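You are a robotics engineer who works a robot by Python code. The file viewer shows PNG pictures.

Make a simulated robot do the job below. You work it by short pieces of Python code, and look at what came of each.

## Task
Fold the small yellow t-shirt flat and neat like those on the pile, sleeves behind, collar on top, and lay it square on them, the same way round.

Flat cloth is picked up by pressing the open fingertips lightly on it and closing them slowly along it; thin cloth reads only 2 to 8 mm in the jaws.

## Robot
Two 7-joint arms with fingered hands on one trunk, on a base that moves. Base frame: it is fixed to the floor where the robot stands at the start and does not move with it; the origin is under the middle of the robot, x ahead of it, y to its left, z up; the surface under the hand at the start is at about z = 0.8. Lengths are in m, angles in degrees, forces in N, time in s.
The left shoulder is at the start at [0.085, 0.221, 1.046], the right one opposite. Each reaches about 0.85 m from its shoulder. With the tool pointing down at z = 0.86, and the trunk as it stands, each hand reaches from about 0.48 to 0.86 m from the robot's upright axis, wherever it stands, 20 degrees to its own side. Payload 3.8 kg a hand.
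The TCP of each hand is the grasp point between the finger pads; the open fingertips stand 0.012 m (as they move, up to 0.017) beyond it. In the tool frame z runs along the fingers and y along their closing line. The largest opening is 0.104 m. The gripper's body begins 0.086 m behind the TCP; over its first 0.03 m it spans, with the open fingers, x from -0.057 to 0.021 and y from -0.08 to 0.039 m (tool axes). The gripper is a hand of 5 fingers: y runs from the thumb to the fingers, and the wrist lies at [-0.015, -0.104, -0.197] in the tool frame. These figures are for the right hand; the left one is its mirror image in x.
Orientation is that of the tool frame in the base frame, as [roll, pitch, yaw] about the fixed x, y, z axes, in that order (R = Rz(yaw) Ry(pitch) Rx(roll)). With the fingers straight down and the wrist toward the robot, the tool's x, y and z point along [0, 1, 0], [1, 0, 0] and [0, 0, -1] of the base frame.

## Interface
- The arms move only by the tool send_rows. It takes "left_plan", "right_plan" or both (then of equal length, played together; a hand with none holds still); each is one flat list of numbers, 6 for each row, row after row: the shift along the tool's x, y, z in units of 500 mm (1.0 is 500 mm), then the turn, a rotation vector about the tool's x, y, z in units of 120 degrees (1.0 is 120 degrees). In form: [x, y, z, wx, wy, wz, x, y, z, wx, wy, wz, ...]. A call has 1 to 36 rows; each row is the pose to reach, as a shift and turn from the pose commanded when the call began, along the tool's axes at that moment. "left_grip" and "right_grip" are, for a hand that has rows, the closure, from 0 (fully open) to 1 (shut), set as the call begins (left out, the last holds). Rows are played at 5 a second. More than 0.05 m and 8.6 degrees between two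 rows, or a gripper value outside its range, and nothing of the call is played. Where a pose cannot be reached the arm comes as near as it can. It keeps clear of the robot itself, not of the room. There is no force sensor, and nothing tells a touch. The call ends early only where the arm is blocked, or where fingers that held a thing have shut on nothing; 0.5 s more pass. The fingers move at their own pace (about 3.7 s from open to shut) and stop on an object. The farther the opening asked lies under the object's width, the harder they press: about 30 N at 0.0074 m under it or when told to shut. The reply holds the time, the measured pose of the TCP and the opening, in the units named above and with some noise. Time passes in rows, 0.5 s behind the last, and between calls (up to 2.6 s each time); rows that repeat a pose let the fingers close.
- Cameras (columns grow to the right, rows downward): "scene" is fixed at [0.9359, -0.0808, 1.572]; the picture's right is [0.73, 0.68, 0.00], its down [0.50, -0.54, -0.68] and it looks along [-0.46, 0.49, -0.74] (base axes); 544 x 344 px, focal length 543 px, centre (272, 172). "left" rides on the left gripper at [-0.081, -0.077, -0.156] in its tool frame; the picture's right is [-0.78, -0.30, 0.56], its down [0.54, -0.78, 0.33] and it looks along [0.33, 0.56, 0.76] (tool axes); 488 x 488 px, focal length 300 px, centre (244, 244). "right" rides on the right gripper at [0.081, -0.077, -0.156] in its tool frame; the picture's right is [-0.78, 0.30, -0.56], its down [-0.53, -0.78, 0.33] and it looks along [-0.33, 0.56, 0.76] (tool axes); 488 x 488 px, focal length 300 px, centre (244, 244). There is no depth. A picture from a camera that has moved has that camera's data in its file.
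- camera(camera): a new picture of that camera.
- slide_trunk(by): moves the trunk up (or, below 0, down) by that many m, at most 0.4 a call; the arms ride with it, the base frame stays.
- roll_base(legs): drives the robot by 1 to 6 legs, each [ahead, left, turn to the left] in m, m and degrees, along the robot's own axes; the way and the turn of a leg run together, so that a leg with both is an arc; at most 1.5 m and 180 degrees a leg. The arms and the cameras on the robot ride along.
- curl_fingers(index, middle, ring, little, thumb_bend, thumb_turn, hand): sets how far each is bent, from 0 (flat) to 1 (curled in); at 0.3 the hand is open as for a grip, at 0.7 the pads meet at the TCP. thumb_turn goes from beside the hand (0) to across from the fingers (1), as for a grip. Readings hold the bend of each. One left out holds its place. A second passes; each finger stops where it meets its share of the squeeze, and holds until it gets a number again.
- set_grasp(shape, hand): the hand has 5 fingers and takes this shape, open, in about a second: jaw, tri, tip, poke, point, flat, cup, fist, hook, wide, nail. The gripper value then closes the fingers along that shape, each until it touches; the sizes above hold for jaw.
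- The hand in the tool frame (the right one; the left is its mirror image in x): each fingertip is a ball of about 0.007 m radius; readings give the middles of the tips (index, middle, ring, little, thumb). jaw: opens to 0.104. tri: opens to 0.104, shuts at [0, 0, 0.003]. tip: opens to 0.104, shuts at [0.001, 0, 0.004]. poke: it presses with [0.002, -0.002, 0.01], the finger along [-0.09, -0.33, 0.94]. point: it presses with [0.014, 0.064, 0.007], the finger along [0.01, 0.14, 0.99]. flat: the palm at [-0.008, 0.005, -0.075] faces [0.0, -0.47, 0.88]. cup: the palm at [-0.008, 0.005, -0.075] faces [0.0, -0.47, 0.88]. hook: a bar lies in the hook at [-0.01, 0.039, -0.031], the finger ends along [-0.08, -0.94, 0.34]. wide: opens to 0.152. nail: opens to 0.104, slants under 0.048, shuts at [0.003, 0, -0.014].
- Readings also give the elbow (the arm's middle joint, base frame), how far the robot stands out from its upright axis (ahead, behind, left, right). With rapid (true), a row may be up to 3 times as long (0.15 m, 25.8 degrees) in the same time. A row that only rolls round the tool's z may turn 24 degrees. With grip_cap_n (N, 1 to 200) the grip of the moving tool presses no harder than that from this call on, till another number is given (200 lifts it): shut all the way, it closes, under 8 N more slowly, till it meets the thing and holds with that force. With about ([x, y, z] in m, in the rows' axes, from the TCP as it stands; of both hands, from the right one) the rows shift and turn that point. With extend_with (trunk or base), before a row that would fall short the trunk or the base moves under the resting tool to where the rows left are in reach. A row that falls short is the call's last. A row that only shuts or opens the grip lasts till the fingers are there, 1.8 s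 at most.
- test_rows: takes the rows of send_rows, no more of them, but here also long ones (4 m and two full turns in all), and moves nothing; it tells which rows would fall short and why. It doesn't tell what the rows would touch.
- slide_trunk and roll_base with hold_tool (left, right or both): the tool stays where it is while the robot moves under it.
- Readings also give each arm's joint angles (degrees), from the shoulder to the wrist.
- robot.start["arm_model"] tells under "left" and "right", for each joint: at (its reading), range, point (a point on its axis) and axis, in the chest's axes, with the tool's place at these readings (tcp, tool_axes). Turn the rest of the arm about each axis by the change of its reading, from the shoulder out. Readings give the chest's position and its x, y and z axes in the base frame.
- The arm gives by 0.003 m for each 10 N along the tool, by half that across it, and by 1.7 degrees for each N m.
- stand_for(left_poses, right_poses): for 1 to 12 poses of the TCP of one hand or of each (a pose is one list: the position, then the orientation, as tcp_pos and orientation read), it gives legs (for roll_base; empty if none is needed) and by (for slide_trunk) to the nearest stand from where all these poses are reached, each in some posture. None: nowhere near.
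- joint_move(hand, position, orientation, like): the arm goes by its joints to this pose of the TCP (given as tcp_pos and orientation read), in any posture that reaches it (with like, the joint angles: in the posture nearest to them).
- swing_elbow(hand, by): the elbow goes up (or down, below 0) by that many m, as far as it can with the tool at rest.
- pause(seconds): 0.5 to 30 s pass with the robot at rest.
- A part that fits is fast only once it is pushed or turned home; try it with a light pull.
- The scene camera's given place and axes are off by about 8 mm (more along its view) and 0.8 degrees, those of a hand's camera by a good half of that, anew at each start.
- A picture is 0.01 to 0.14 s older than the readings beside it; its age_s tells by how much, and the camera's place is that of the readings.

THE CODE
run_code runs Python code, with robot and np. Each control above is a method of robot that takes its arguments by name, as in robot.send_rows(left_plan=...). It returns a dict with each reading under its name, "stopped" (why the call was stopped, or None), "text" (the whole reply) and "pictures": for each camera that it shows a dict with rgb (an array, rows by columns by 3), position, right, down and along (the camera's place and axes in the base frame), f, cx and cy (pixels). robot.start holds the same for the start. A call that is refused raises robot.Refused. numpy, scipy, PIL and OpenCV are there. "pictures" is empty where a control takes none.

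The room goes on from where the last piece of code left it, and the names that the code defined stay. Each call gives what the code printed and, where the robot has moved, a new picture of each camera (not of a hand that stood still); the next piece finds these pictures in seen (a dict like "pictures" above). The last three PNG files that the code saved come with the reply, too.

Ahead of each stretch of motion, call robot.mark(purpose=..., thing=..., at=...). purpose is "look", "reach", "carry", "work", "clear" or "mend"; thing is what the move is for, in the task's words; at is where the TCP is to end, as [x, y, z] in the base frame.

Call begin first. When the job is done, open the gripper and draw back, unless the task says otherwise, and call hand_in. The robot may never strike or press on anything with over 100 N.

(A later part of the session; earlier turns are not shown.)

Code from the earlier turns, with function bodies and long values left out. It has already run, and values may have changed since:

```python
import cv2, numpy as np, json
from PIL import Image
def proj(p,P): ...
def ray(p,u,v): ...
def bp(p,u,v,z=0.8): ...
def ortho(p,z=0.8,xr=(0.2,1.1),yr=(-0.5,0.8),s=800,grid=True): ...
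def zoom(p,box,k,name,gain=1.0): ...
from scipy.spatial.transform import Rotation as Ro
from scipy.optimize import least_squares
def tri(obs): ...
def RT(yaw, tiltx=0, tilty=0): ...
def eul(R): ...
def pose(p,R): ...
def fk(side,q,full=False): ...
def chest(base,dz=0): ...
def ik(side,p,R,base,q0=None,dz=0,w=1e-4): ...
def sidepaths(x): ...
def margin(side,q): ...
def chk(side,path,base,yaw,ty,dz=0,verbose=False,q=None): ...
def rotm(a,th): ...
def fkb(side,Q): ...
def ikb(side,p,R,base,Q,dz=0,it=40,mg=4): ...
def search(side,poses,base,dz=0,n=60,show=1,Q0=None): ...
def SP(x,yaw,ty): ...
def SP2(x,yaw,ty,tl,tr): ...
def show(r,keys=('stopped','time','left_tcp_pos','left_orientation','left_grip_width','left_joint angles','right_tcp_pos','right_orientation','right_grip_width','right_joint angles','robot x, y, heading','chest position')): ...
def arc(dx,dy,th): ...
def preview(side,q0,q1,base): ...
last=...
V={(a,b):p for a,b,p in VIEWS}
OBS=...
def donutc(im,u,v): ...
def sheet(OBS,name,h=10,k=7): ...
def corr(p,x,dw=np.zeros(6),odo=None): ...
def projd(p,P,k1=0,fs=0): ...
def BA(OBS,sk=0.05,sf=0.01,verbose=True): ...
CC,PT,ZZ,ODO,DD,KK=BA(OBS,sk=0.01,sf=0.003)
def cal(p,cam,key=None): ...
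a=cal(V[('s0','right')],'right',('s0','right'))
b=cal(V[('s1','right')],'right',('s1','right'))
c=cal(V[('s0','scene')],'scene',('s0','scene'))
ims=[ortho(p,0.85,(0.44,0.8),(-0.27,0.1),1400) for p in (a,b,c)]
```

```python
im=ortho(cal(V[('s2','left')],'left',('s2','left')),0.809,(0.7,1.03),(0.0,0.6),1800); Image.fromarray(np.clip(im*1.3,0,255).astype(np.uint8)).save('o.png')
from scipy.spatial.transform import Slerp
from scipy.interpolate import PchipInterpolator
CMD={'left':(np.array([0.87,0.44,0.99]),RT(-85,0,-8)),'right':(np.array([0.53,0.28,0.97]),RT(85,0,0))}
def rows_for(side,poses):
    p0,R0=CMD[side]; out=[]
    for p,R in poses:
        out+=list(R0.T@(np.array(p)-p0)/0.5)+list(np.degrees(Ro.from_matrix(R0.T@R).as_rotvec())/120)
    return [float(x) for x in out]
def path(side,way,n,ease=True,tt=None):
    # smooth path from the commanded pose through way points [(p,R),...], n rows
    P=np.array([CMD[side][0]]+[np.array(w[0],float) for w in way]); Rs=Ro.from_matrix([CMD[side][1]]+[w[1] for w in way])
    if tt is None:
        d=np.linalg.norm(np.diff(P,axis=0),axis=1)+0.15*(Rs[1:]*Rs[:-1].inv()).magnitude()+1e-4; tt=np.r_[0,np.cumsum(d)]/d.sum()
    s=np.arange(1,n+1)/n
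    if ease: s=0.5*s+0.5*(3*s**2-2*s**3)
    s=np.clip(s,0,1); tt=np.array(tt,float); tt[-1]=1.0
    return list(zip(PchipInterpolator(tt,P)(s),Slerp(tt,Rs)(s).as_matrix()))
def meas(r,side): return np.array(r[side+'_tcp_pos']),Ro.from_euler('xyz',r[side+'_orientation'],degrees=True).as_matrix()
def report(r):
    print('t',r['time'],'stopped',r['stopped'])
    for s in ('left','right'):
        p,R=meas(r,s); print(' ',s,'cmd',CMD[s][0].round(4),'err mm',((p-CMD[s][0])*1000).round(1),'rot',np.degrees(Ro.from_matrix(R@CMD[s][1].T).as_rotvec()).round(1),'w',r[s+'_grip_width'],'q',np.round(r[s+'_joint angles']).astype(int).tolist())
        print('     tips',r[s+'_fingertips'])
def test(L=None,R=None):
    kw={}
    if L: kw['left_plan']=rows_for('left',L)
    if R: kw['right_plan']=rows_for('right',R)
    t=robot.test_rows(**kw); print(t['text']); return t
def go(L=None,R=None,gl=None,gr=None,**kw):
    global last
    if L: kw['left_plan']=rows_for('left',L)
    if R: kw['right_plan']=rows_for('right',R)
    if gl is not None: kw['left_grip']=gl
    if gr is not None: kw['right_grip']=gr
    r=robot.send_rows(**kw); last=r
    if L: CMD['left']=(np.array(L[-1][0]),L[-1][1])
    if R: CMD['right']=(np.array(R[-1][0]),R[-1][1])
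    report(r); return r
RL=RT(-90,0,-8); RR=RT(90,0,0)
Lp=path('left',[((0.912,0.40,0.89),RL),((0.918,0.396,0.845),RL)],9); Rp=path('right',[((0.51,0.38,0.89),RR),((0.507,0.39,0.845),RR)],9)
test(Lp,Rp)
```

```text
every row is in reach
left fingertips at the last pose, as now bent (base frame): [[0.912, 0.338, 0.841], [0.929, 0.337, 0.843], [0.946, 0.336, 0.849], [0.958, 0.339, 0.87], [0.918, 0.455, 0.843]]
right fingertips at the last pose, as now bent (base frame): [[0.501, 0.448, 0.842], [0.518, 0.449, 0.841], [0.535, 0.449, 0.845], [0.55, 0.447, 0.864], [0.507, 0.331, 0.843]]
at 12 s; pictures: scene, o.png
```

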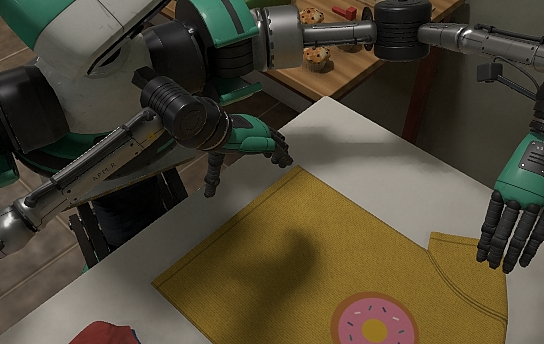

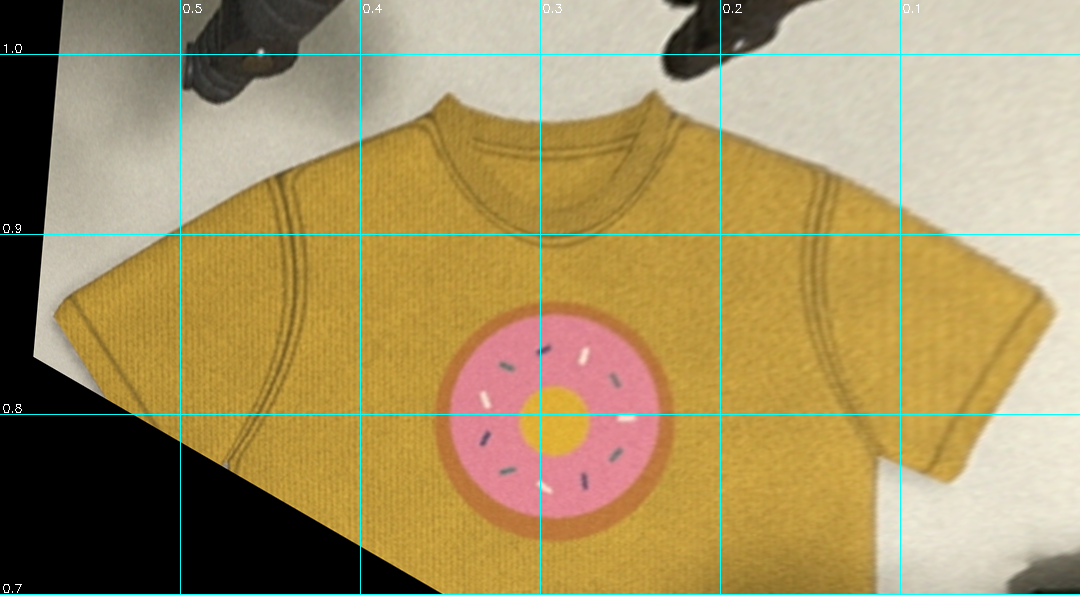

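```python
Lp=path('left',[((0.915,0.40,0.89),RL),((0.922,0.395,0.842),RL)],9); Rp=path('right',[((0.51,0.38,0.89),RR),((0.507,0.389,0.842),RR)],9)
robot.mark(purpose='reach',thing='yellow t-shirt, left fold line at shoulder and hem',at=[0.922,0.395,0.82])
r=go(Lp,Rp,0.42,0.42)
```

```text
t 13.9 stopped None
  left cmd [0.922 0.395 0.842] err mm [ 0.5  0.3 -0.4] rot [ 0.  0. -0.] w 0.0602 q [97, 56, -77, 62, 116, -74, -76]
     tips [[-0.0062, 0.0369, 0.004], [0.0112, 0.0368, 0.0039], [0.0274, 0.0376, -0.0004], [0.0416, 0.0404, -0.0123], [0.0, -0.0377, 0.0034]]
  right cmd [0.507 0.389 0.842] err mm [ 0.4  0.5 -0.2] rot [-0.1 -0.   0.2] w 0.0591 q [108, -2, -92, 109, 87, -50, 7]
     tips [[0.0061, 0.0378, 0.0041], [-0.0108, 0.038, 0.0037], [-0.0269, 0.0368, 0.0003], [-0.043, 0.0402, -0.012], [0.0001, -0.0377, 0.0026]]
at 14 s; pictures: scene, right, left
```

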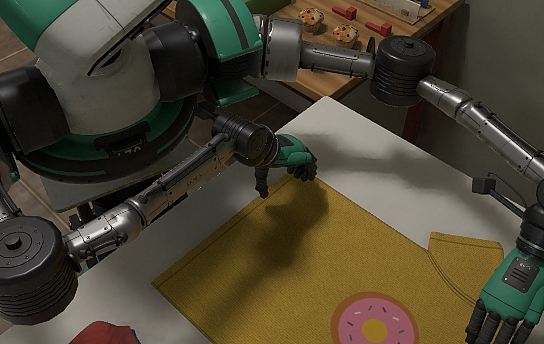

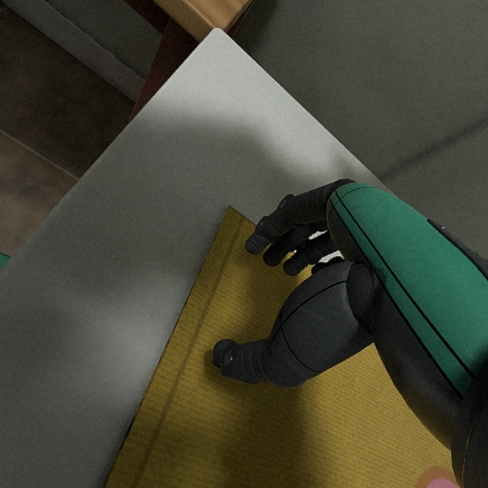

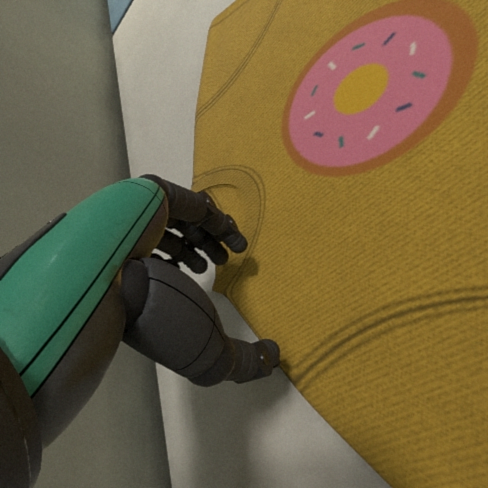

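```python
for k in seen: V[('s3',k)]=seen[k]
OBS[('s3','right')]=dict(hemL=(231,205.5),tFL=(217,27))
OBS[('s3','left')]=dict(donut=donutc(seen['left']['rgb'],361,89)[:2],slRo=(213,17))
CC,PT,ZZ,ODO,DD,KK=BA(OBS,sk=0.01,sf=0.003,verbose=False)
def overlay(side,p,r,zs=0.809):
    im=np.clip(p['rgb'].astype(np.float32)*1.7,0,255).astype(np.uint8); im=cv2.resize(im,None,fx=2,fy=2,interpolation=cv2.INTER_CUBIC)
    t,R=meas(r,side)
    for f in r[side+'_fingertips']:
        P=t+R@np.array(f); u,z=proj(p,P); cv2.circle(im,tuple((u*2+.5).astype(int).tolist()),int(2*300*0.007/z),(0,255,0),1)
        u,z=proj(p,[P[0],P[1],zs]); cv2.circle(im,tuple((u*2+.5).astype(int).tolist()),3,(255,0,0),-1)
    return im
Image.fromarray(np.hstack([overlay(s,cal(seen[s],s),last)[300:900,250:800] for s in ('right','left')])).save('ov.png')
```

```text
cost 33.4310356204025 n 68 z [0.8088 0.7979] [0.0038 0.0059] odo [ 0.0005  0.0013 -0.0018]
scene [ 1.6  0.4 -7.5] [-0.31 -0.39 -0.48] [-0.0007 -0.0003]
left [-0.6  0.2 -0.4] [ 0.12 -0.05 -0.37] [-0.0009 -0.0002]
right [-3.8  2.7 -1.2] [-0.43 -0.36 -0.23] [ 0.0044 -0.0004]
('s0', 'scene') [ 0.2 -0.   0.1] [-0.02 -0.03  0.07]
('s0', 'right') [-0.2  0.8 -0.6] [0.05 0.05 0.05]
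('s0', 'left') [ 0.4 -0.5  0.7] [ 0.05 -0.17 -0.13]
('s1', 'right') [-1.8 -0.5 -0.7] [-0.03  0.22 -0.11]
('s1', 'left') [-0.1 -1.5  0.1] [-0.12 -0.07 -0.3 ]
('s2', 'right') [-0.4  0.7  0.4] [0.07 0.03 0.04]
('s2', 'left') [ 1.2  0.9 -0.6] [0.06 0.02 0.18]
('s3', 'right') [-0.2  0.1  0.4] [0.03 0.01 0.04]
('s3', 'left') [ 0.8 -0.1  0.2] [ 0.07 -0.01  0.33]
apL [0.7722 0.4738 0.8068]
apR [0.775  0.1112 0.8088]
cL [0.9769 0.3527 0.808 ]
cR [0.9779 0.2388 0.808 ]
donut [0.7953 0.2932 0.8089]
hemL [0.4832 0.4681 0.8072]
hemR [0.4878 0.1088 0.8087]
slLi [0.7573 0.5087 0.8086]
slLo [0.8541 0.5716 0.8087]
slRi [0.761  0.0769 0.8105]
slRo [0.8551 0.0177 0.8127]
tBL [1.0816 0.685  0.7979]
tBR [ 1.0915 -0.4571  0.7979]
tFL [0.3828 0.6741 0.7979]
at 14 s; pictures: ov.png
```

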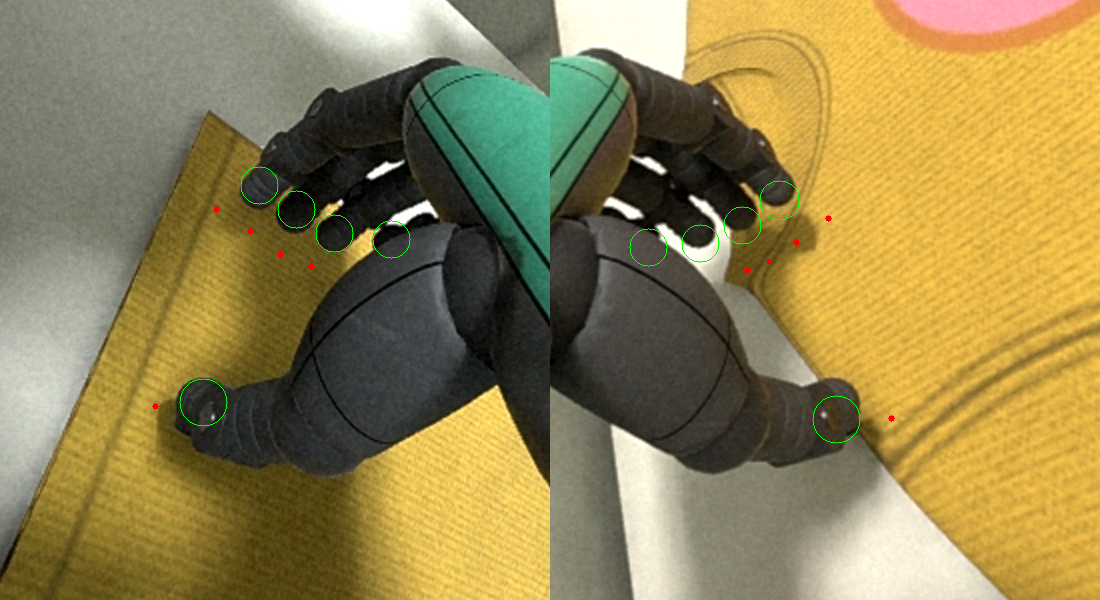

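```python
def down(zl,zr,n=2):
    pl=CMD['left'][0].copy();pl[2]=zl; pr=CMD['right'][0].copy();pr[2]=zr
    return go(path('left',[(pl,CMD['left'][1])],n),path('right',[(pr,CMD['right'][1])],n))
r=down(0.818,0.818,4)
```

```text
t 15.2 stopped None
  left cmd [0.922 0.395 0.818] err mm [ 0.4 -0.2 -1.2] rot [ 0.  0. -0.] w 0.0602 q [94, 55, -77, 61, 116, -72, -77]
     tips [[-0.0062, 0.0369, 0.004], [0.0112, 0.0368, 0.0039], [0.0274, 0.0376, -0.0004], [0.0416, 0.0404, -0.0123], [0.0, -0.0377, 0.0034]]
  right cmd [0.507 0.389 0.818] err mm [-0.1 -0.2 -0.4] rot [-0.1 -0.   0.2] w 0.0591 q [103, -2, -93, 109, 82, -51, 7]
     tips [[0.0061, 0.0378, 0.0041], [-0.011, 0.0373, 0.0033], [-0.0269, 0.0368, 0.0003], [-0.043, 0.0402, -0.012], [0.0001, -0.0377, 0.0026]]
at 15 s; pictures: scene, right, left
```

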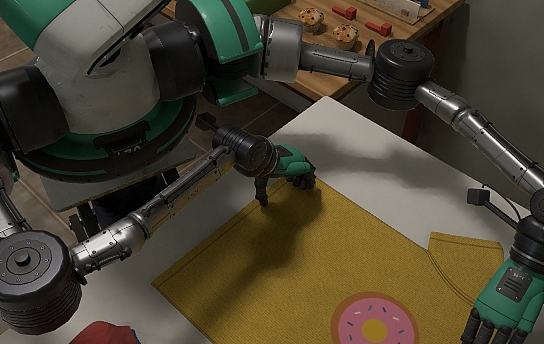

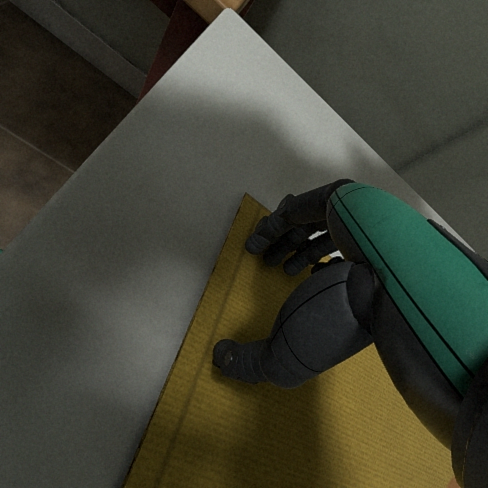

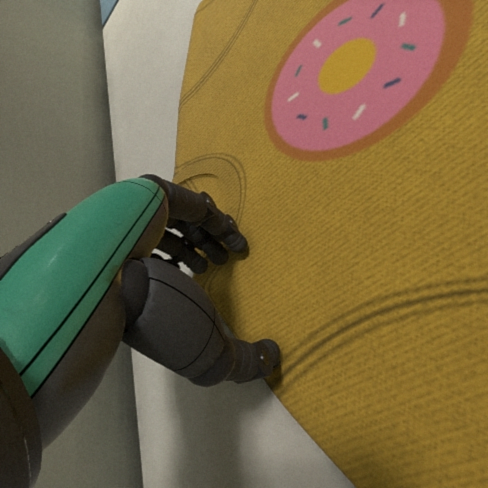

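```python
r=down(0.814,0.814,1)
```

```text
t 15.7 stopped None
  left cmd [0.922 0.395 0.814] err mm [ 0.4 -0.3  0.2] rot [-0.1  0.  -0. ] w 0.0602 q [94, 55, -77, 61, 116, -72, -78]
     tips [[-0.0062, 0.0369, 0.004], [0.0112, 0.0368, 0.0039], [0.0274, 0.0376, -0.0004], [0.0416, 0.0404, -0.0123], [0.0, -0.0377, 0.0034]]
  right cmd [0.507 0.389 0.814] err mm [-0.   0.2  0.7] rot [ 0.  -0.1  0.2] w 0.0591 q [102, -2, -94, 109, 82, -51, 7]
     tips [[0.0061, 0.0378, 0.0041], [-0.0111, 0.0366, 0.0034], [-0.0269, 0.0368, 0.0003], [-0.043, 0.0402, -0.012], [0.0001, -0.0377, 0.0026]]
at 16 s; pictures: scene
```

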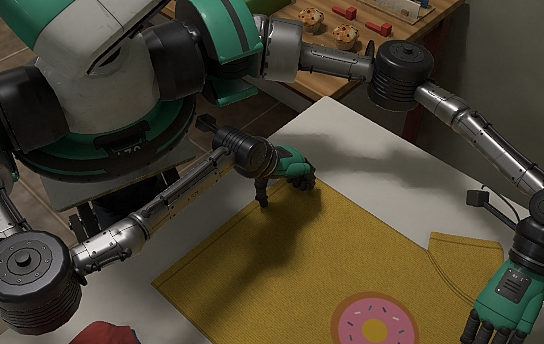

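```python
r=down(0.811,0.811,1)
def hands(name='h.png',box=(100,130,400,430),k=2,gain=1.7):
    ps=[robot.camera(camera=s)['pictures'][s] for s in ('right','left')]
    ims=[cv2.resize(np.clip(p['rgb'][box[1]:box[3],box[0]:box[2]].astype(np.float32)*gain,0,255).astype(np.uint8),None,fx=k,fy=k,interpolation=cv2.INTER_CUBIC) for p in ps]
    Image.fromarray(np.hstack(ims)).save(name); return ps
ps=hands()
```

```text
t 16.4 stopped None
  left cmd [0.922 0.395 0.811] err mm [ 0.  -0.8  1.9] rot [-0.4 -0.1  0. ] w 0.0599 q [93, 55, -76, 61, 116, -72, -78]
     tips [[-0.0062, 0.0369, 0.004], [0.0112, 0.0368, 0.0039], [0.0274, 0.0376, -0.0004], [0.0416, 0.0404, -0.0123], [0.0, -0.0377, 0.0034]]
  right cmd [0.507 0.389 0.811] err mm [-0.2  0.9  3.7] rot [ 0.2 -0.2  0.2] w 0.0622 q [102, -2, -94, 109, 82, -50, 7]
     tips [[0.0061, 0.0378, 0.0041], [-0.0106, 0.0367, 0.0046], [-0.0269, 0.0368, 0.0003], [-0.043, 0.0402, -0.012], [-0.0003, -0.0382, 0.0021]]
at 16 s; pictures: scene, right, h.png
```

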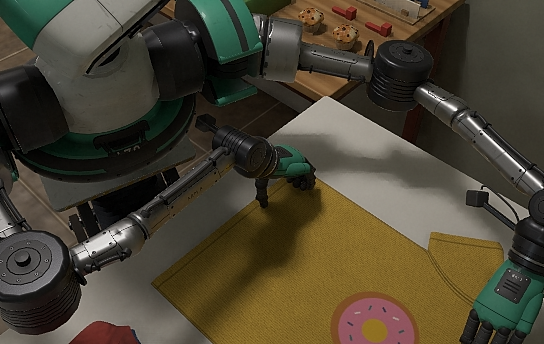

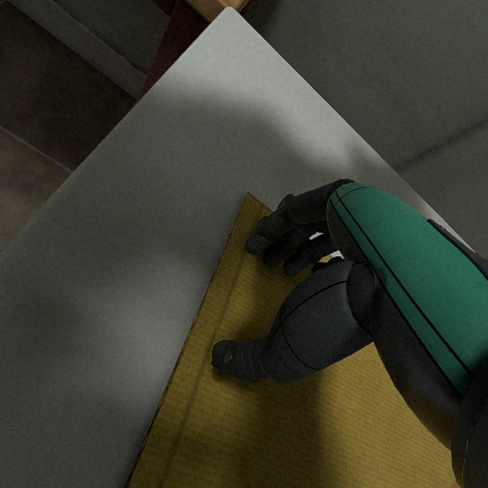

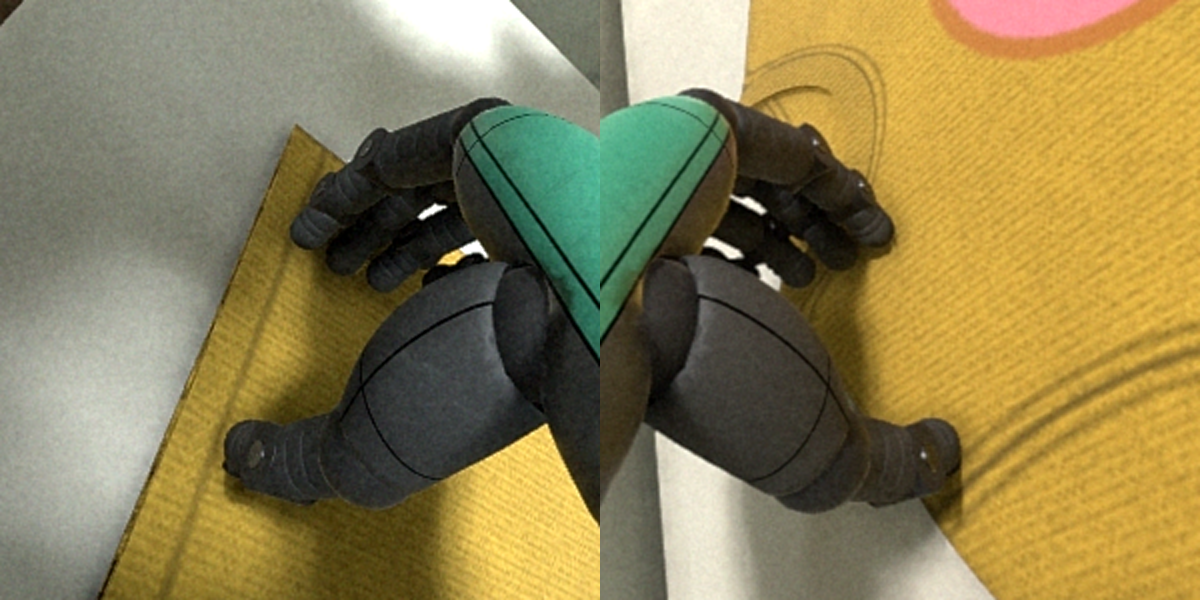

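```python
robot.mark(purpose='work',thing='pinch the yellow t-shirt on its left fold line',at=[0.922,0.37,0.812])
Lp=path('left',[((0.922,0.37,0.811),RL)],11,ease=False); Rp=path('right',[((0.507,0.364,0.8125),RR)],11,ease=False)
Lp+=Lp[-1:]*2; Rp+=Rp[-1:]*2
r=go(Lp,Rp,1.0,1.0)
ps=hands()
```

```text
t 19.5 stopped None
  left cmd [0.922 0.37  0.811] err mm [-0.6 -0.9  3.3] rot [-0.2 -0.1 -0.1] w 0.0 q [94, 53, -76, 62, 115, -70, -75]
     tips [[-0.006, 0.0068, 0.0051], [0.0139, 0.0043, 0.0052], [0.0265, 0.0004, 0.0018], [0.0427, 0.0018, -0.0122], [0.0009, -0.0092, 0.0037]]
  right cmd [0.507  0.364  0.8125] err mm [0.6 0.6 3.3] rot [ 0.  -0.3  0.2] w 0.0 q [102, 3, -94, 113, 82, -51, 6]
     tips [[0.0056, 0.0038, 0.0036], [-0.0065, 0.0043, 0.0045], [-0.0266, -0.0006, 0.0012], [-0.0422, 0.0017, -0.0122], [0.0001, -0.0096, 0.004]]
at 20 s; pictures: scene, right, left, h.png
```

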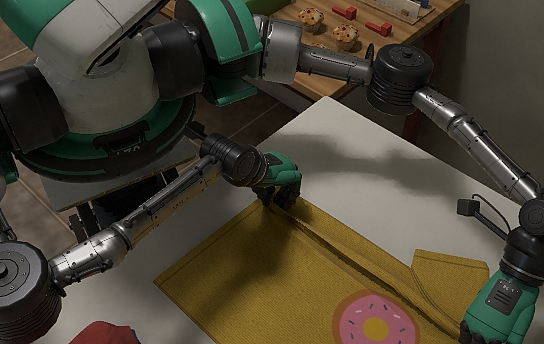

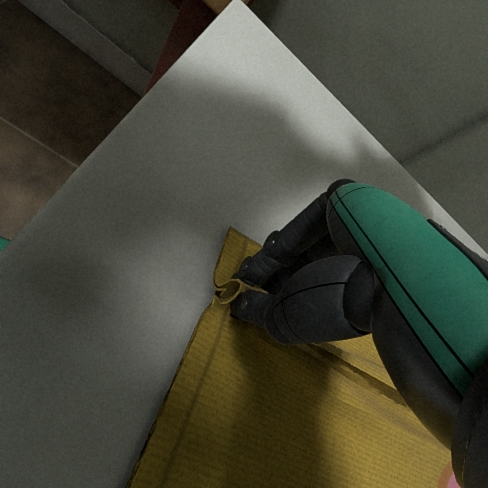

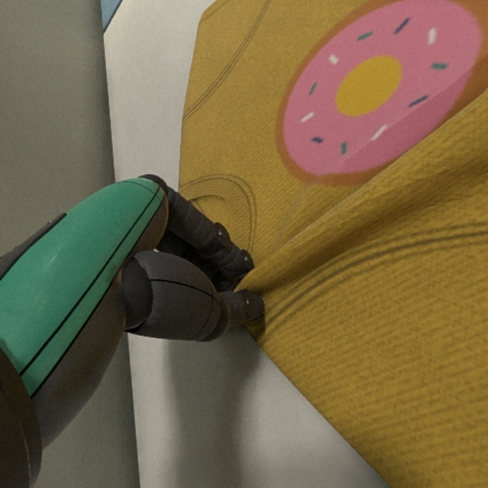

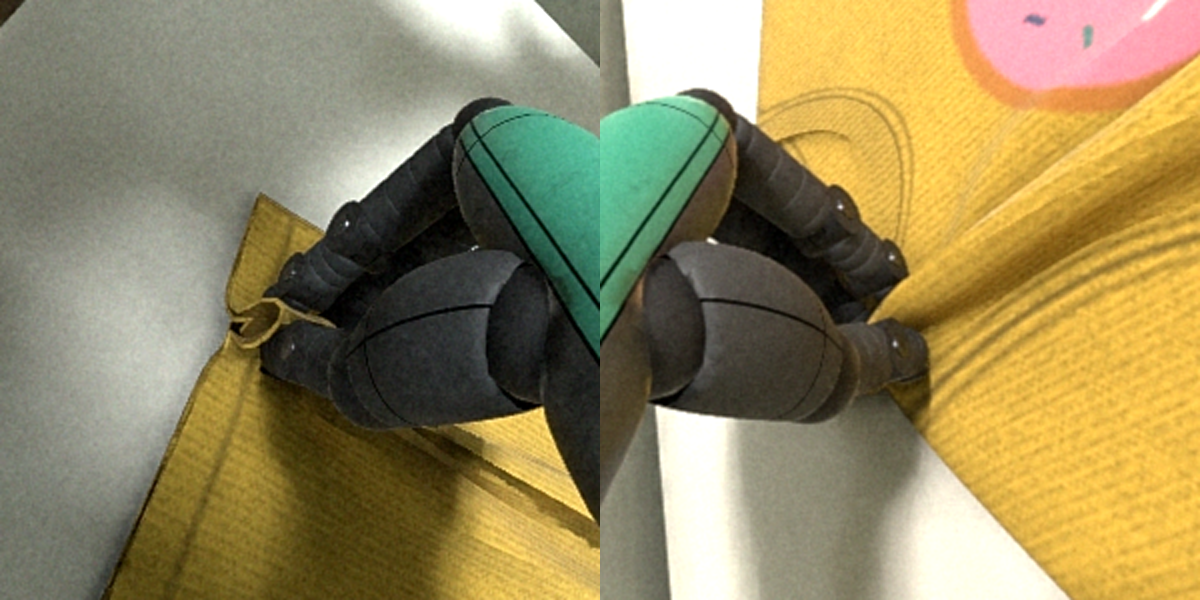

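```python
def avg(cam,n=4):
    ps=[robot.camera(camera=cam)['pictures'][cam] for i in range(n)]; p=dict(ps[-1]); p['rgb']=np.mean([q['rgb'].astype(np.float32) for q in ps],0); return p
pr=avg('right'); zoom(pr,(185,240,295,340),9,'z1.png',2.2)
sc=avg('scene'); zoom(sc,(130,130,544,344),3,'z2.png',1.6)
def cs(p): return cal(p,'scene',('s0','scene'))
Image.fromarray(np.clip(ortho(cs(sc),0.808,(0.4,1.0),(0.0,0.68),1400)*1.5,0,255).astype(np.uint8)).save('o.png')
```

```text
at 20 s; pictures: z1.png, z2.png, o.png
```

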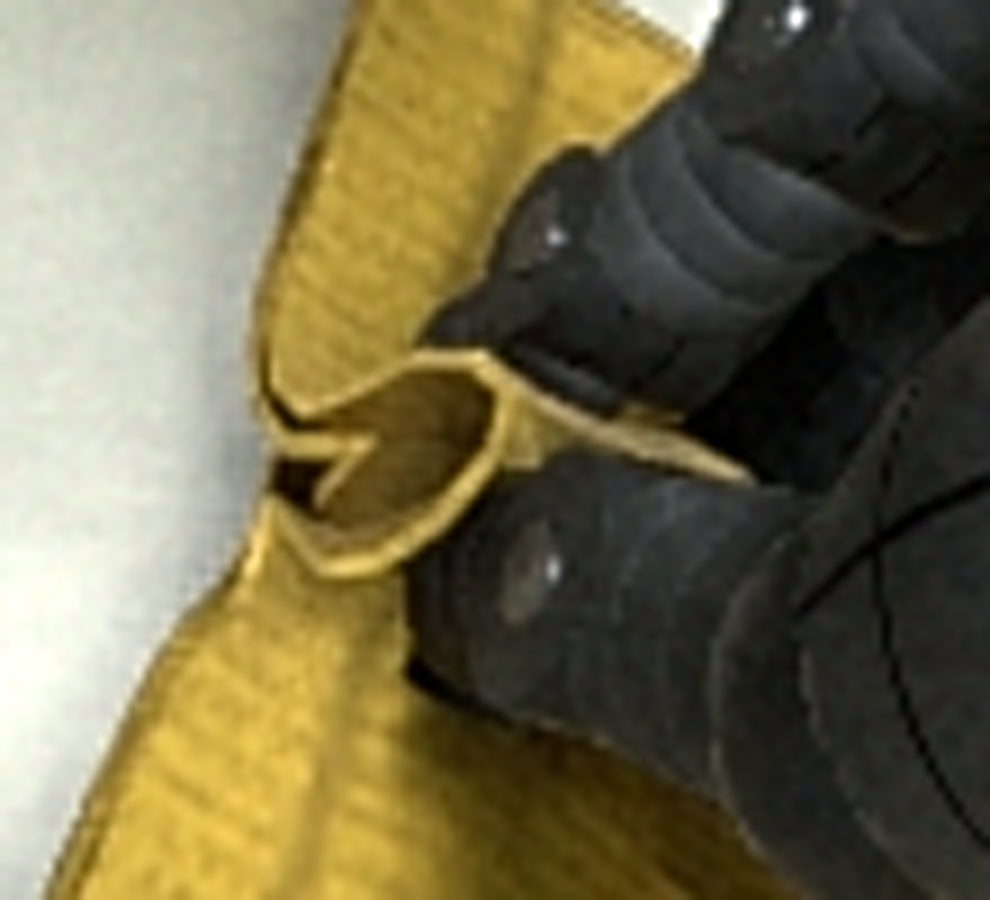

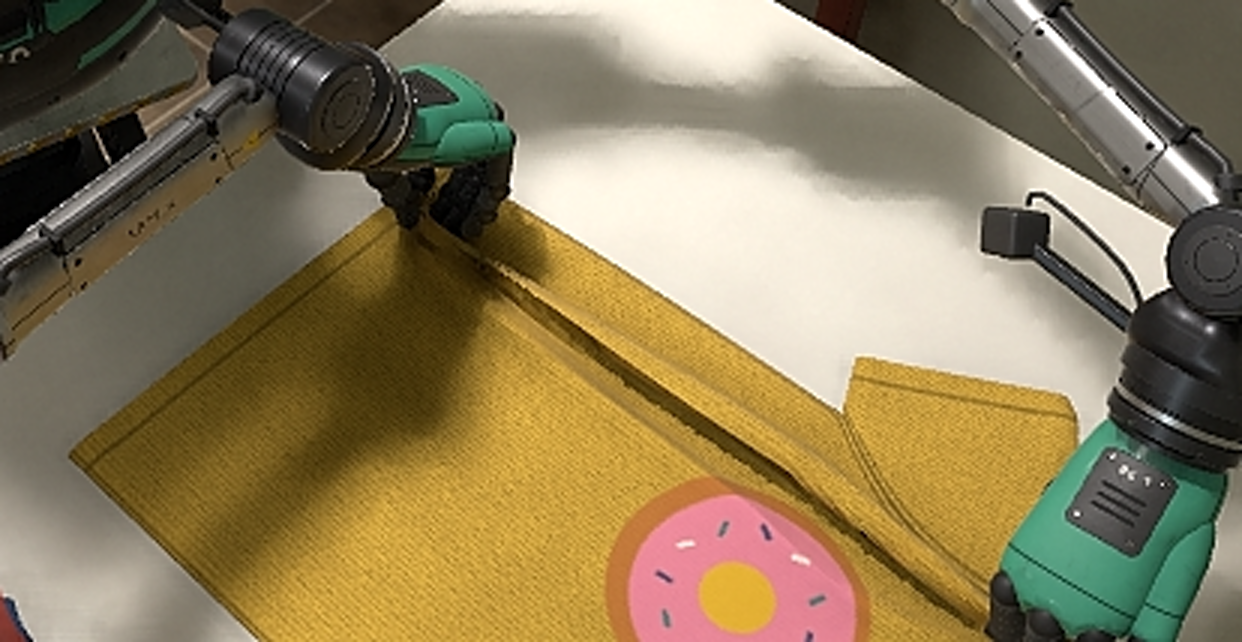

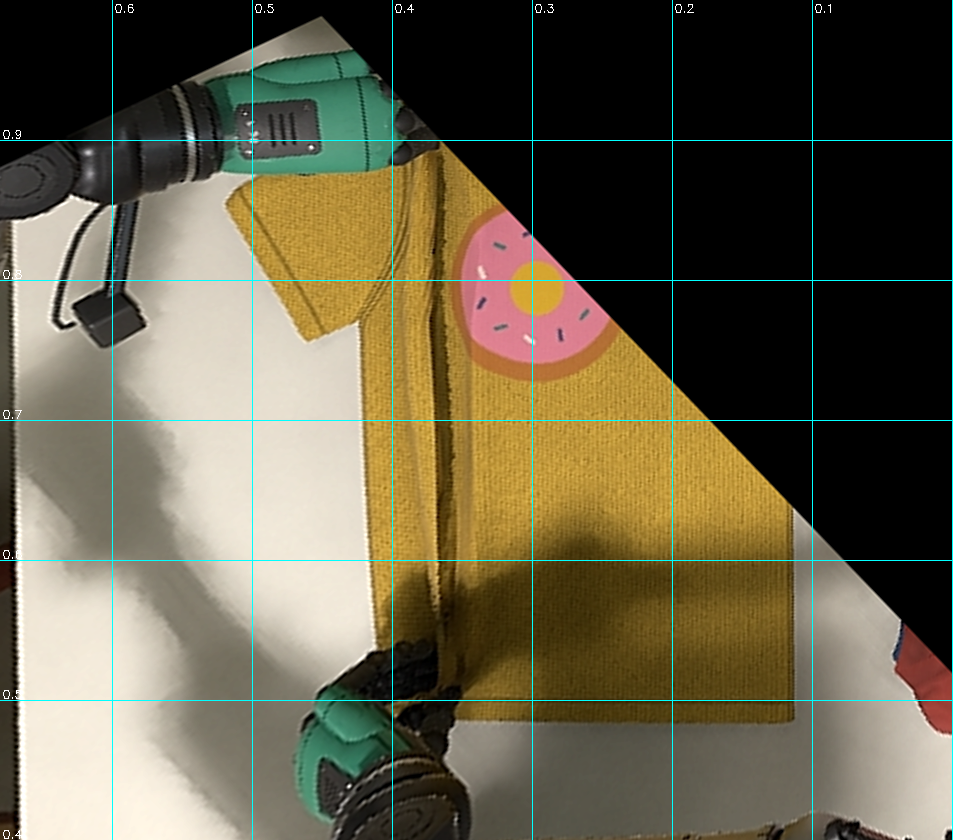

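```python
robot.mark(purpose='work',thing='fold the left side and sleeve of the yellow t-shirt behind',at=[0.924,0.395,0.825])
Lp=path('left',[((0.923,0.366,0.825),RL),((0.924,0.325,0.875),RL)],7); Rp=path('right',[((0.507,0.360,0.826),RR),((0.506,0.319,0.876),RR)],7)
r=go(Lp,Rp)
```

```text
t 21.7 stopped None
  left cmd [0.924 0.325 0.875] err mm [-0.   0.4 -0.6] rot [0.1 0.  0. ] w 0.0 q [100, 49, -77, 63, 112, -74, -67]
     tips [[-0.0069, 0.0076, 0.0049], [0.0118, 0.0037, 0.0051], [0.0265, 0.0004, 0.0018], [0.0427, 0.0018, -0.0122], [0.0001, -0.0088, 0.0038]]
  right cmd [0.506 0.319 0.876] err mm [ 0.5 -1.  -0.3] rot [-0.1 -0.1  0.2] w 0.0 q [107, 13, -86, 120, 92, -56, 3]
     tips [[0.0067, 0.0041, 0.0052], [-0.0125, 0.0029, 0.0035], [-0.0266, -0.0006, 0.0012], [-0.0422, 0.0017, -0.0122], [0.0002, -0.007, 0.0044]]
at 22 s; pictures: scene, right, left
```

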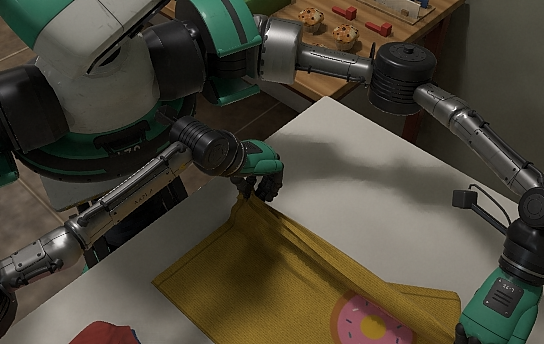

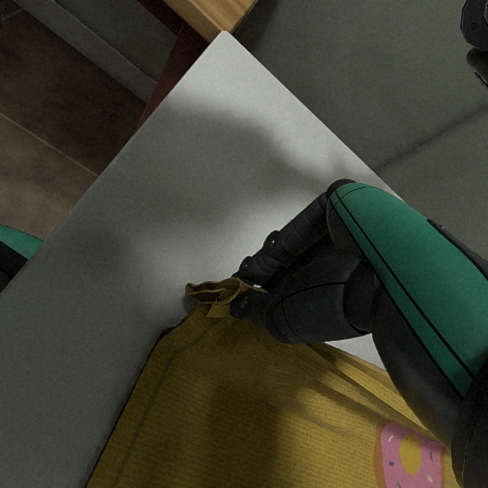

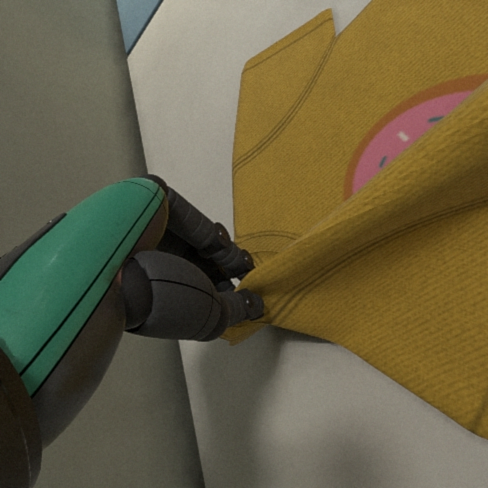

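```python
Lp=path('left',[((0.924,0.24,0.978),RL)],9); Rp=path('right',[((0.505,0.234,0.978),RR)],9)
t=test(Lp,Rp)
if 'every row' in t['text']:
    r=go(Lp,Rp)
    sc=avg('scene',2); zoom(sc,(130,100,544,344),3,'z2.png',1.6)
```

```text
every row is in reach
left fingertips at the last pose, as now bent (base frame): [[0.918, 0.233, 0.972], [0.937, 0.236, 0.974], [0.951, 0.24, 0.981], [0.965, 0.238, 0.996], [0.925, 0.248, 0.974]]
right fingertips at the last pose, as now bent (base frame): [[0.498, 0.239, 0.973], [0.518, 0.237, 0.974], [0.532, 0.234, 0.977], [0.547, 0.236, 0.99], [0.505, 0.227, 0.974]]
t 24.3 stopped None
  left cmd [0.924 0.24  0.978] err mm [ 0.1 -0.5 -0.6] rot [ 0.3 -0.1 -0.1] w 0.0 q [112, 35, -77, 54, 110, -80, -57]
     tips [[-0.0069, 0.0076, 0.0049], [0.0118, 0.0037, 0.0051], [0.0265, 0.0004, 0.0018], [0.0427, 0.0018, -0.0122], [0.0001, -0.0088, 0.0038]]
  right cmd [0.505 0.234 0.978] err mm [ 0.8 -0.2 -0.3] rot [ 0.  -0.1  0.3] w 0.0 q [111, 28, -71, 125, 110, -68, -6]
     tips [[0.0067, 0.0041, 0.0052], [-0.0125, 0.0029, 0.0035], [-0.0266, -0.0006, 0.0012], [-0.0422, 0.0017, -0.0122], [0.0002, -0.007, 0.0044]]
at 25 s; pictures: scene, right, left, z2.png
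```

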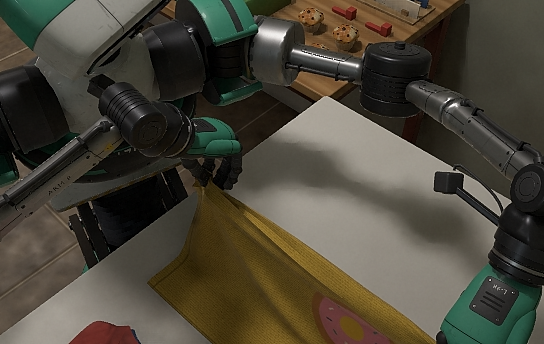

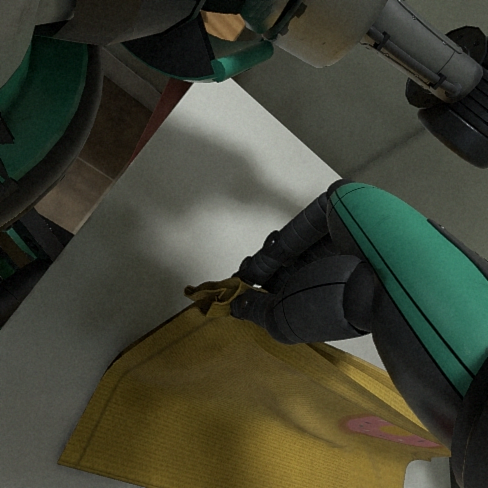

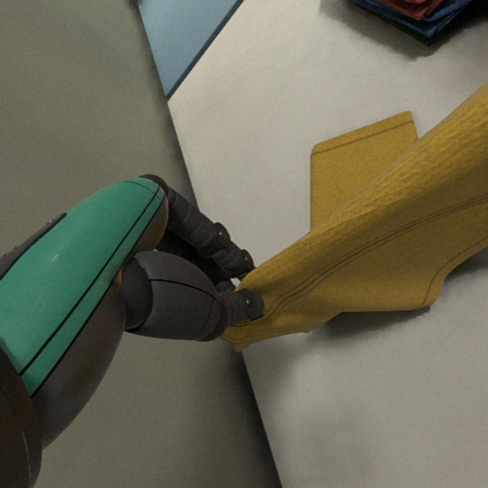

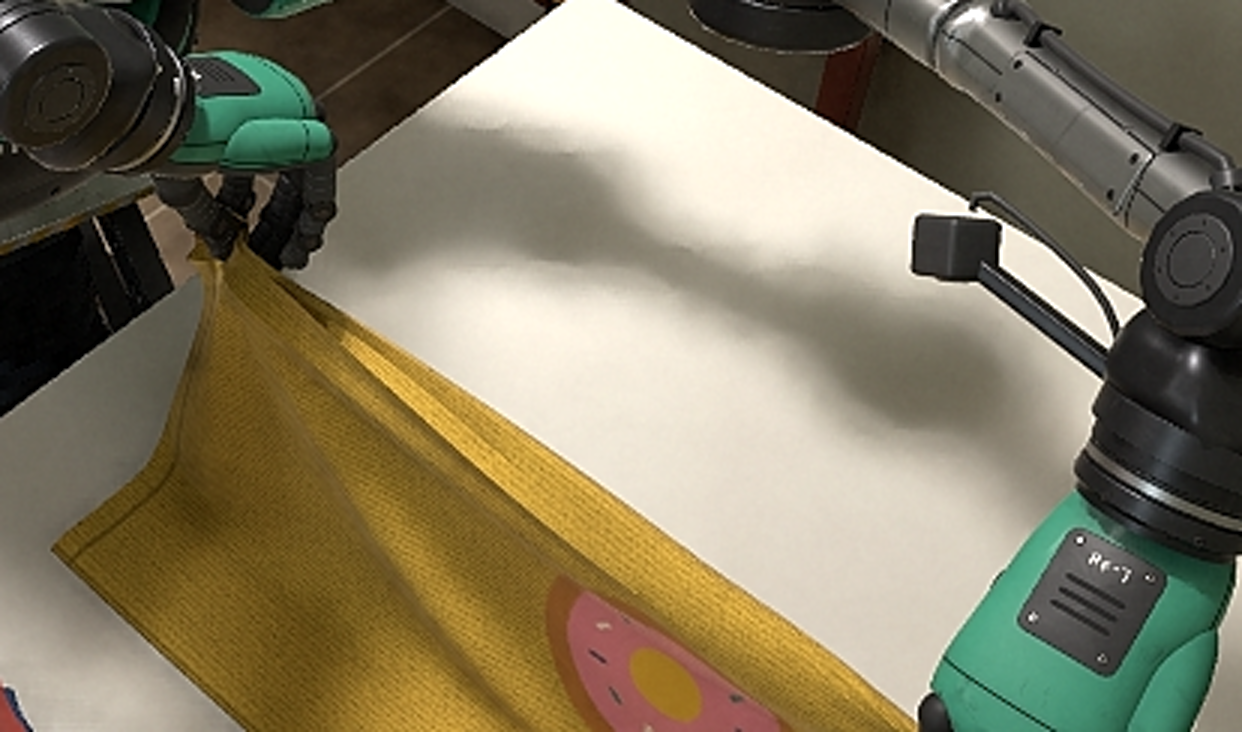

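```python
pl=cal(avg('left'),'left'); zoom(pl,(200,200,488,400),4,'z1.png',1.6)
for (u,v) in [(432,308),(340,313),(443,280),(310,331),(240,351)]:
    print((u,v),[bp(pl,u,v,z).round(3).tolist() for z in (0.805,0.83,0.86,0.89,0.93)])
pr=cal(avg('right'),'right'); zoom(pr,(40,240,488,488),3,'z2.png',2.0)
```

```text
(432, 308) [[0.856, 0.262, 0.805], [0.853, 0.266, 0.83], [0.85, 0.271, 0.86], [0.846, 0.277, 0.89], [0.842, 0.284, 0.93]]
(340, 313) [[0.934, 0.226, 0.805], [0.925, 0.233, 0.83], [0.914, 0.242, 0.86], [0.904, 0.251, 0.89], [0.889, 0.262, 0.93]]
(443, 280) [[0.835, 0.245, 0.805], [0.834, 0.251, 0.83], [0.832, 0.258, 0.86], [0.831, 0.265, 0.89], [0.829, 0.274, 0.93]]
(310, 331) [[0.975, 0.227, 0.805], [0.963, 0.234, 0.83], [0.948, 0.243, 0.86], [0.934, 0.251, 0.89], [0.914, 0.263, 0.93]]
(240, 351) [[1.081, 0.205, 0.805], [1.06, 0.214, 0.83], [1.036, 0.225, 0.86], [1.011, 0.236, 0.89], [0.978, 0.25, 0.93]]
at 26 s; pictures: z1.png, z2.png
```

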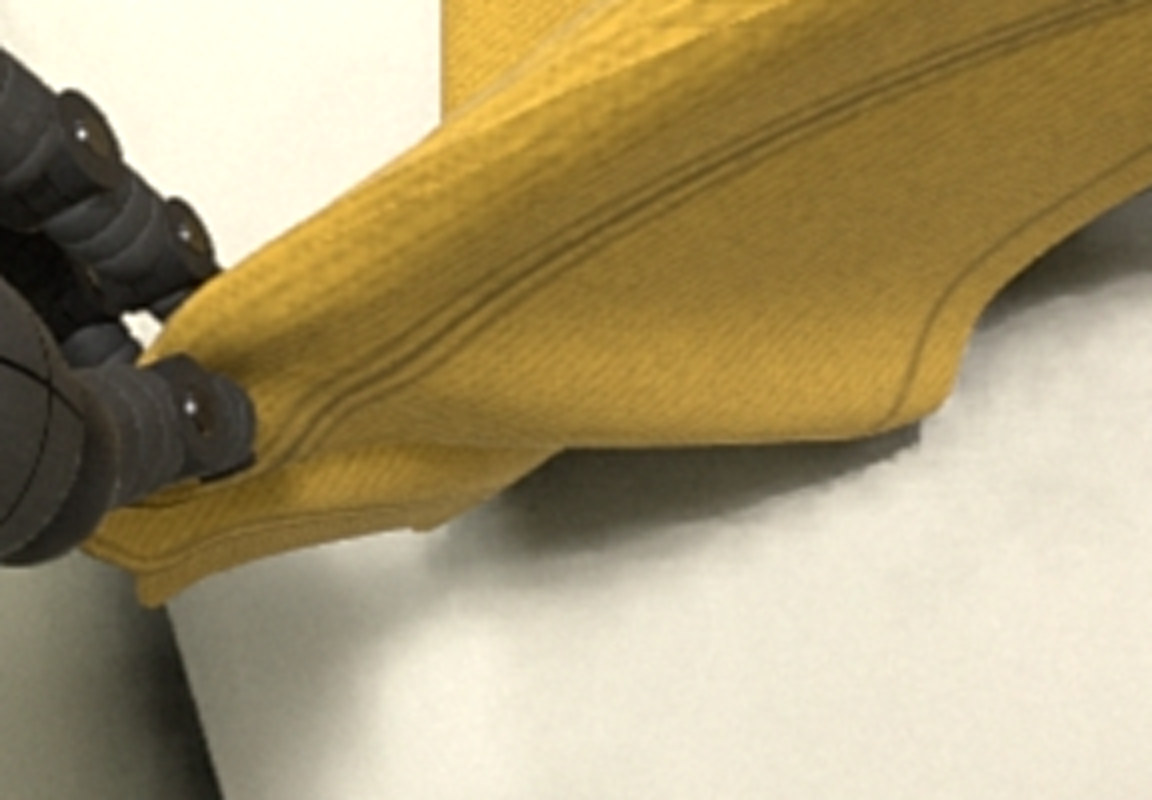

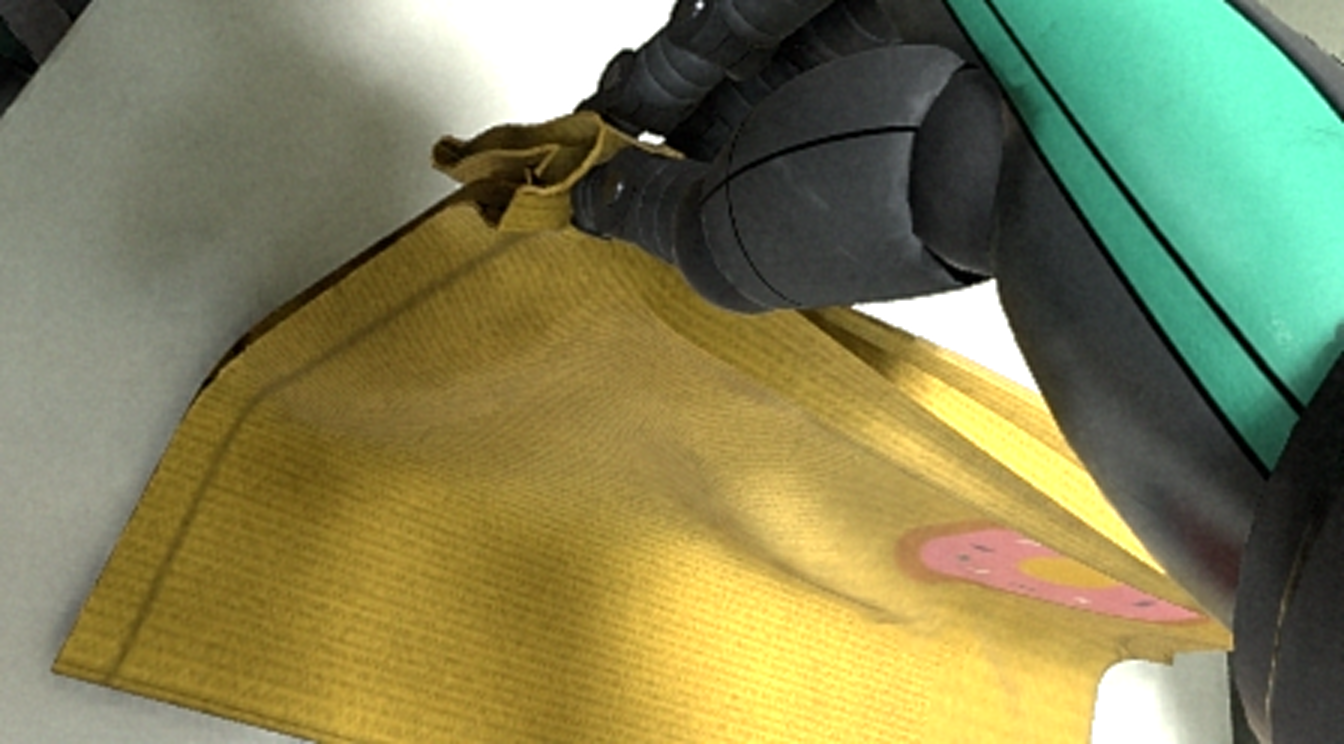

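```python
def both(way,n,xl=0.924,xr=0.505,dy=-0.006,tr=1.0,**kw):
    L=path('left',[((xl,y,z),RT(-90,t,-8)) for y,z,t in way],n,**kw); R=path('right',[((xr,y+dy,z),RT(90,t*tr,0)) for y,z,t in way],n,**kw); return L,R
Lp,Rp=both([(0.25,0.948,-4),(0.30,0.91,-12),(0.36,0.868,-20),(0.40,0.835,-25),(0.415,0.822,-25)],18,tr=0.7); t=test(Lp,Rp)
Lp,Rp=both([(0.25,0.948,-4),(0.29,0.917,-10),(0.33,0.89,-16)],10,tr=0.7)
r=go(Lp,Rp)
```

```text
every row is in reach
left fingertips at the last pose, as now bent (base frame): [[0.917, 0.407, 0.819], [0.936, 0.409, 0.82], [0.951, 0.415, 0.825], [0.965, 0.418, 0.839], [0.925, 0.421, 0.815]]
right fingertips at the last pose, as now bent (base frame): [[0.498, 0.412, 0.816], [0.518, 0.411, 0.817], [0.532, 0.409, 0.821], [0.547, 0.415, 0.833], [0.505, 0.401, 0.82]]
t 28.1 stopped None
  left cmd [0.924 0.33  0.89 ] err mm [ 0.1  0.6 -0.3] rot [0.1 0.1 0.2] w 0.0 q [94, 52, -68, 60, 125, -74, -77]
     tips [[-0.0061, 0.0082, 0.0044], [0.0118, 0.0037, 0.0051], [0.0265, 0.0004, 0.0018], [0.0427, 0.0018, -0.0122], [0.0001, -0.0088, 0.0038]]
  right cmd [0.505 0.324 0.89 ] err mm [ 0.5 -0.3  0.1] rot [-0.   0.1  0.1] w 0.0 q [113, 4, -85, 113, 98, -66, 5]
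     tips [[0.0067, 0.0041, 0.0052], [-0.0125, 0.0029, 0.0035], [-0.0266, -0.0006, 0.0012], [-0.0422, 0.0017, -0.0122], [0.0002, -0.007, 0.0044]]
at 28 s; pictures: scene, right, left
```

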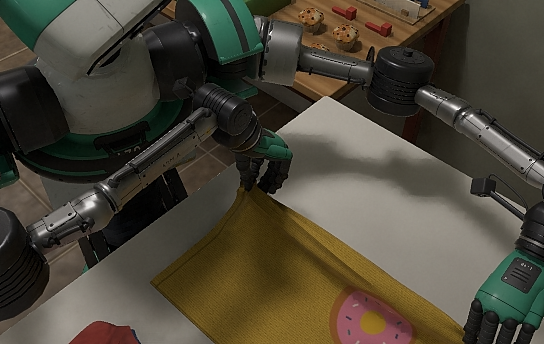

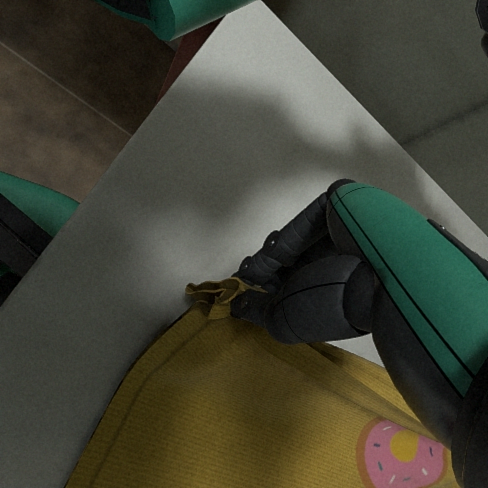

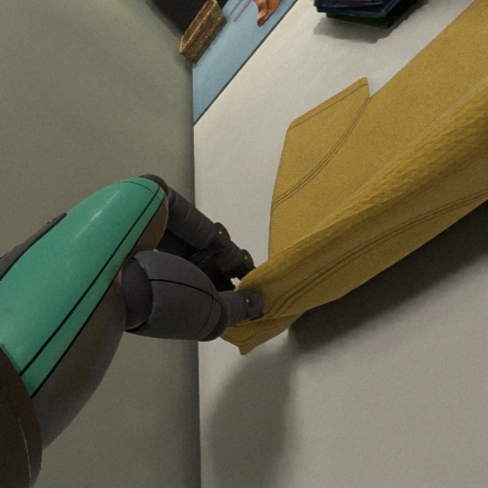

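```python
Lp,Rp=both([(0.362,0.864,-21),(0.398,0.838,-25),(0.418,0.823,-27)],9,tr=0.7)
r=go(Lp,Rp)
sc=avg('scene',2); zoom(sc,(130,100,544,344),3,'z2.png',1.6)
```

```text
t 31.1 stopped None
  left cmd [0.924 0.418 0.823] err mm [ 0.1 -0.4 -0.7] rot [-0.  -0.   0.1] w 0.0 q [82, 51, -60, 40, 137, -84, -100]
     tips [[-0.006, 0.0083, 0.0053], [0.0118, 0.0037, 0.0051], [0.0265, 0.0004, 0.0018], [0.0427, 0.0018, -0.0122], [0.0001, -0.0088, 0.0038]]
  right cmd [0.505 0.412 0.823] err mm [0.8 0.3 0.5] rot [ 0.1 -0.1 -0.1] w 0.0 q [108, -20, -92, 92, 91, -69, 6]
     tips [[0.0067, 0.0041, 0.0052], [-0.0125, 0.0029, 0.0035], [-0.0266, -0.0006, 0.0012], [-0.0422, 0.0017, -0.0122], [0.0002, -0.007, 0.0044]]
at 31 s; pictures: scene, right, left, z2.png
```

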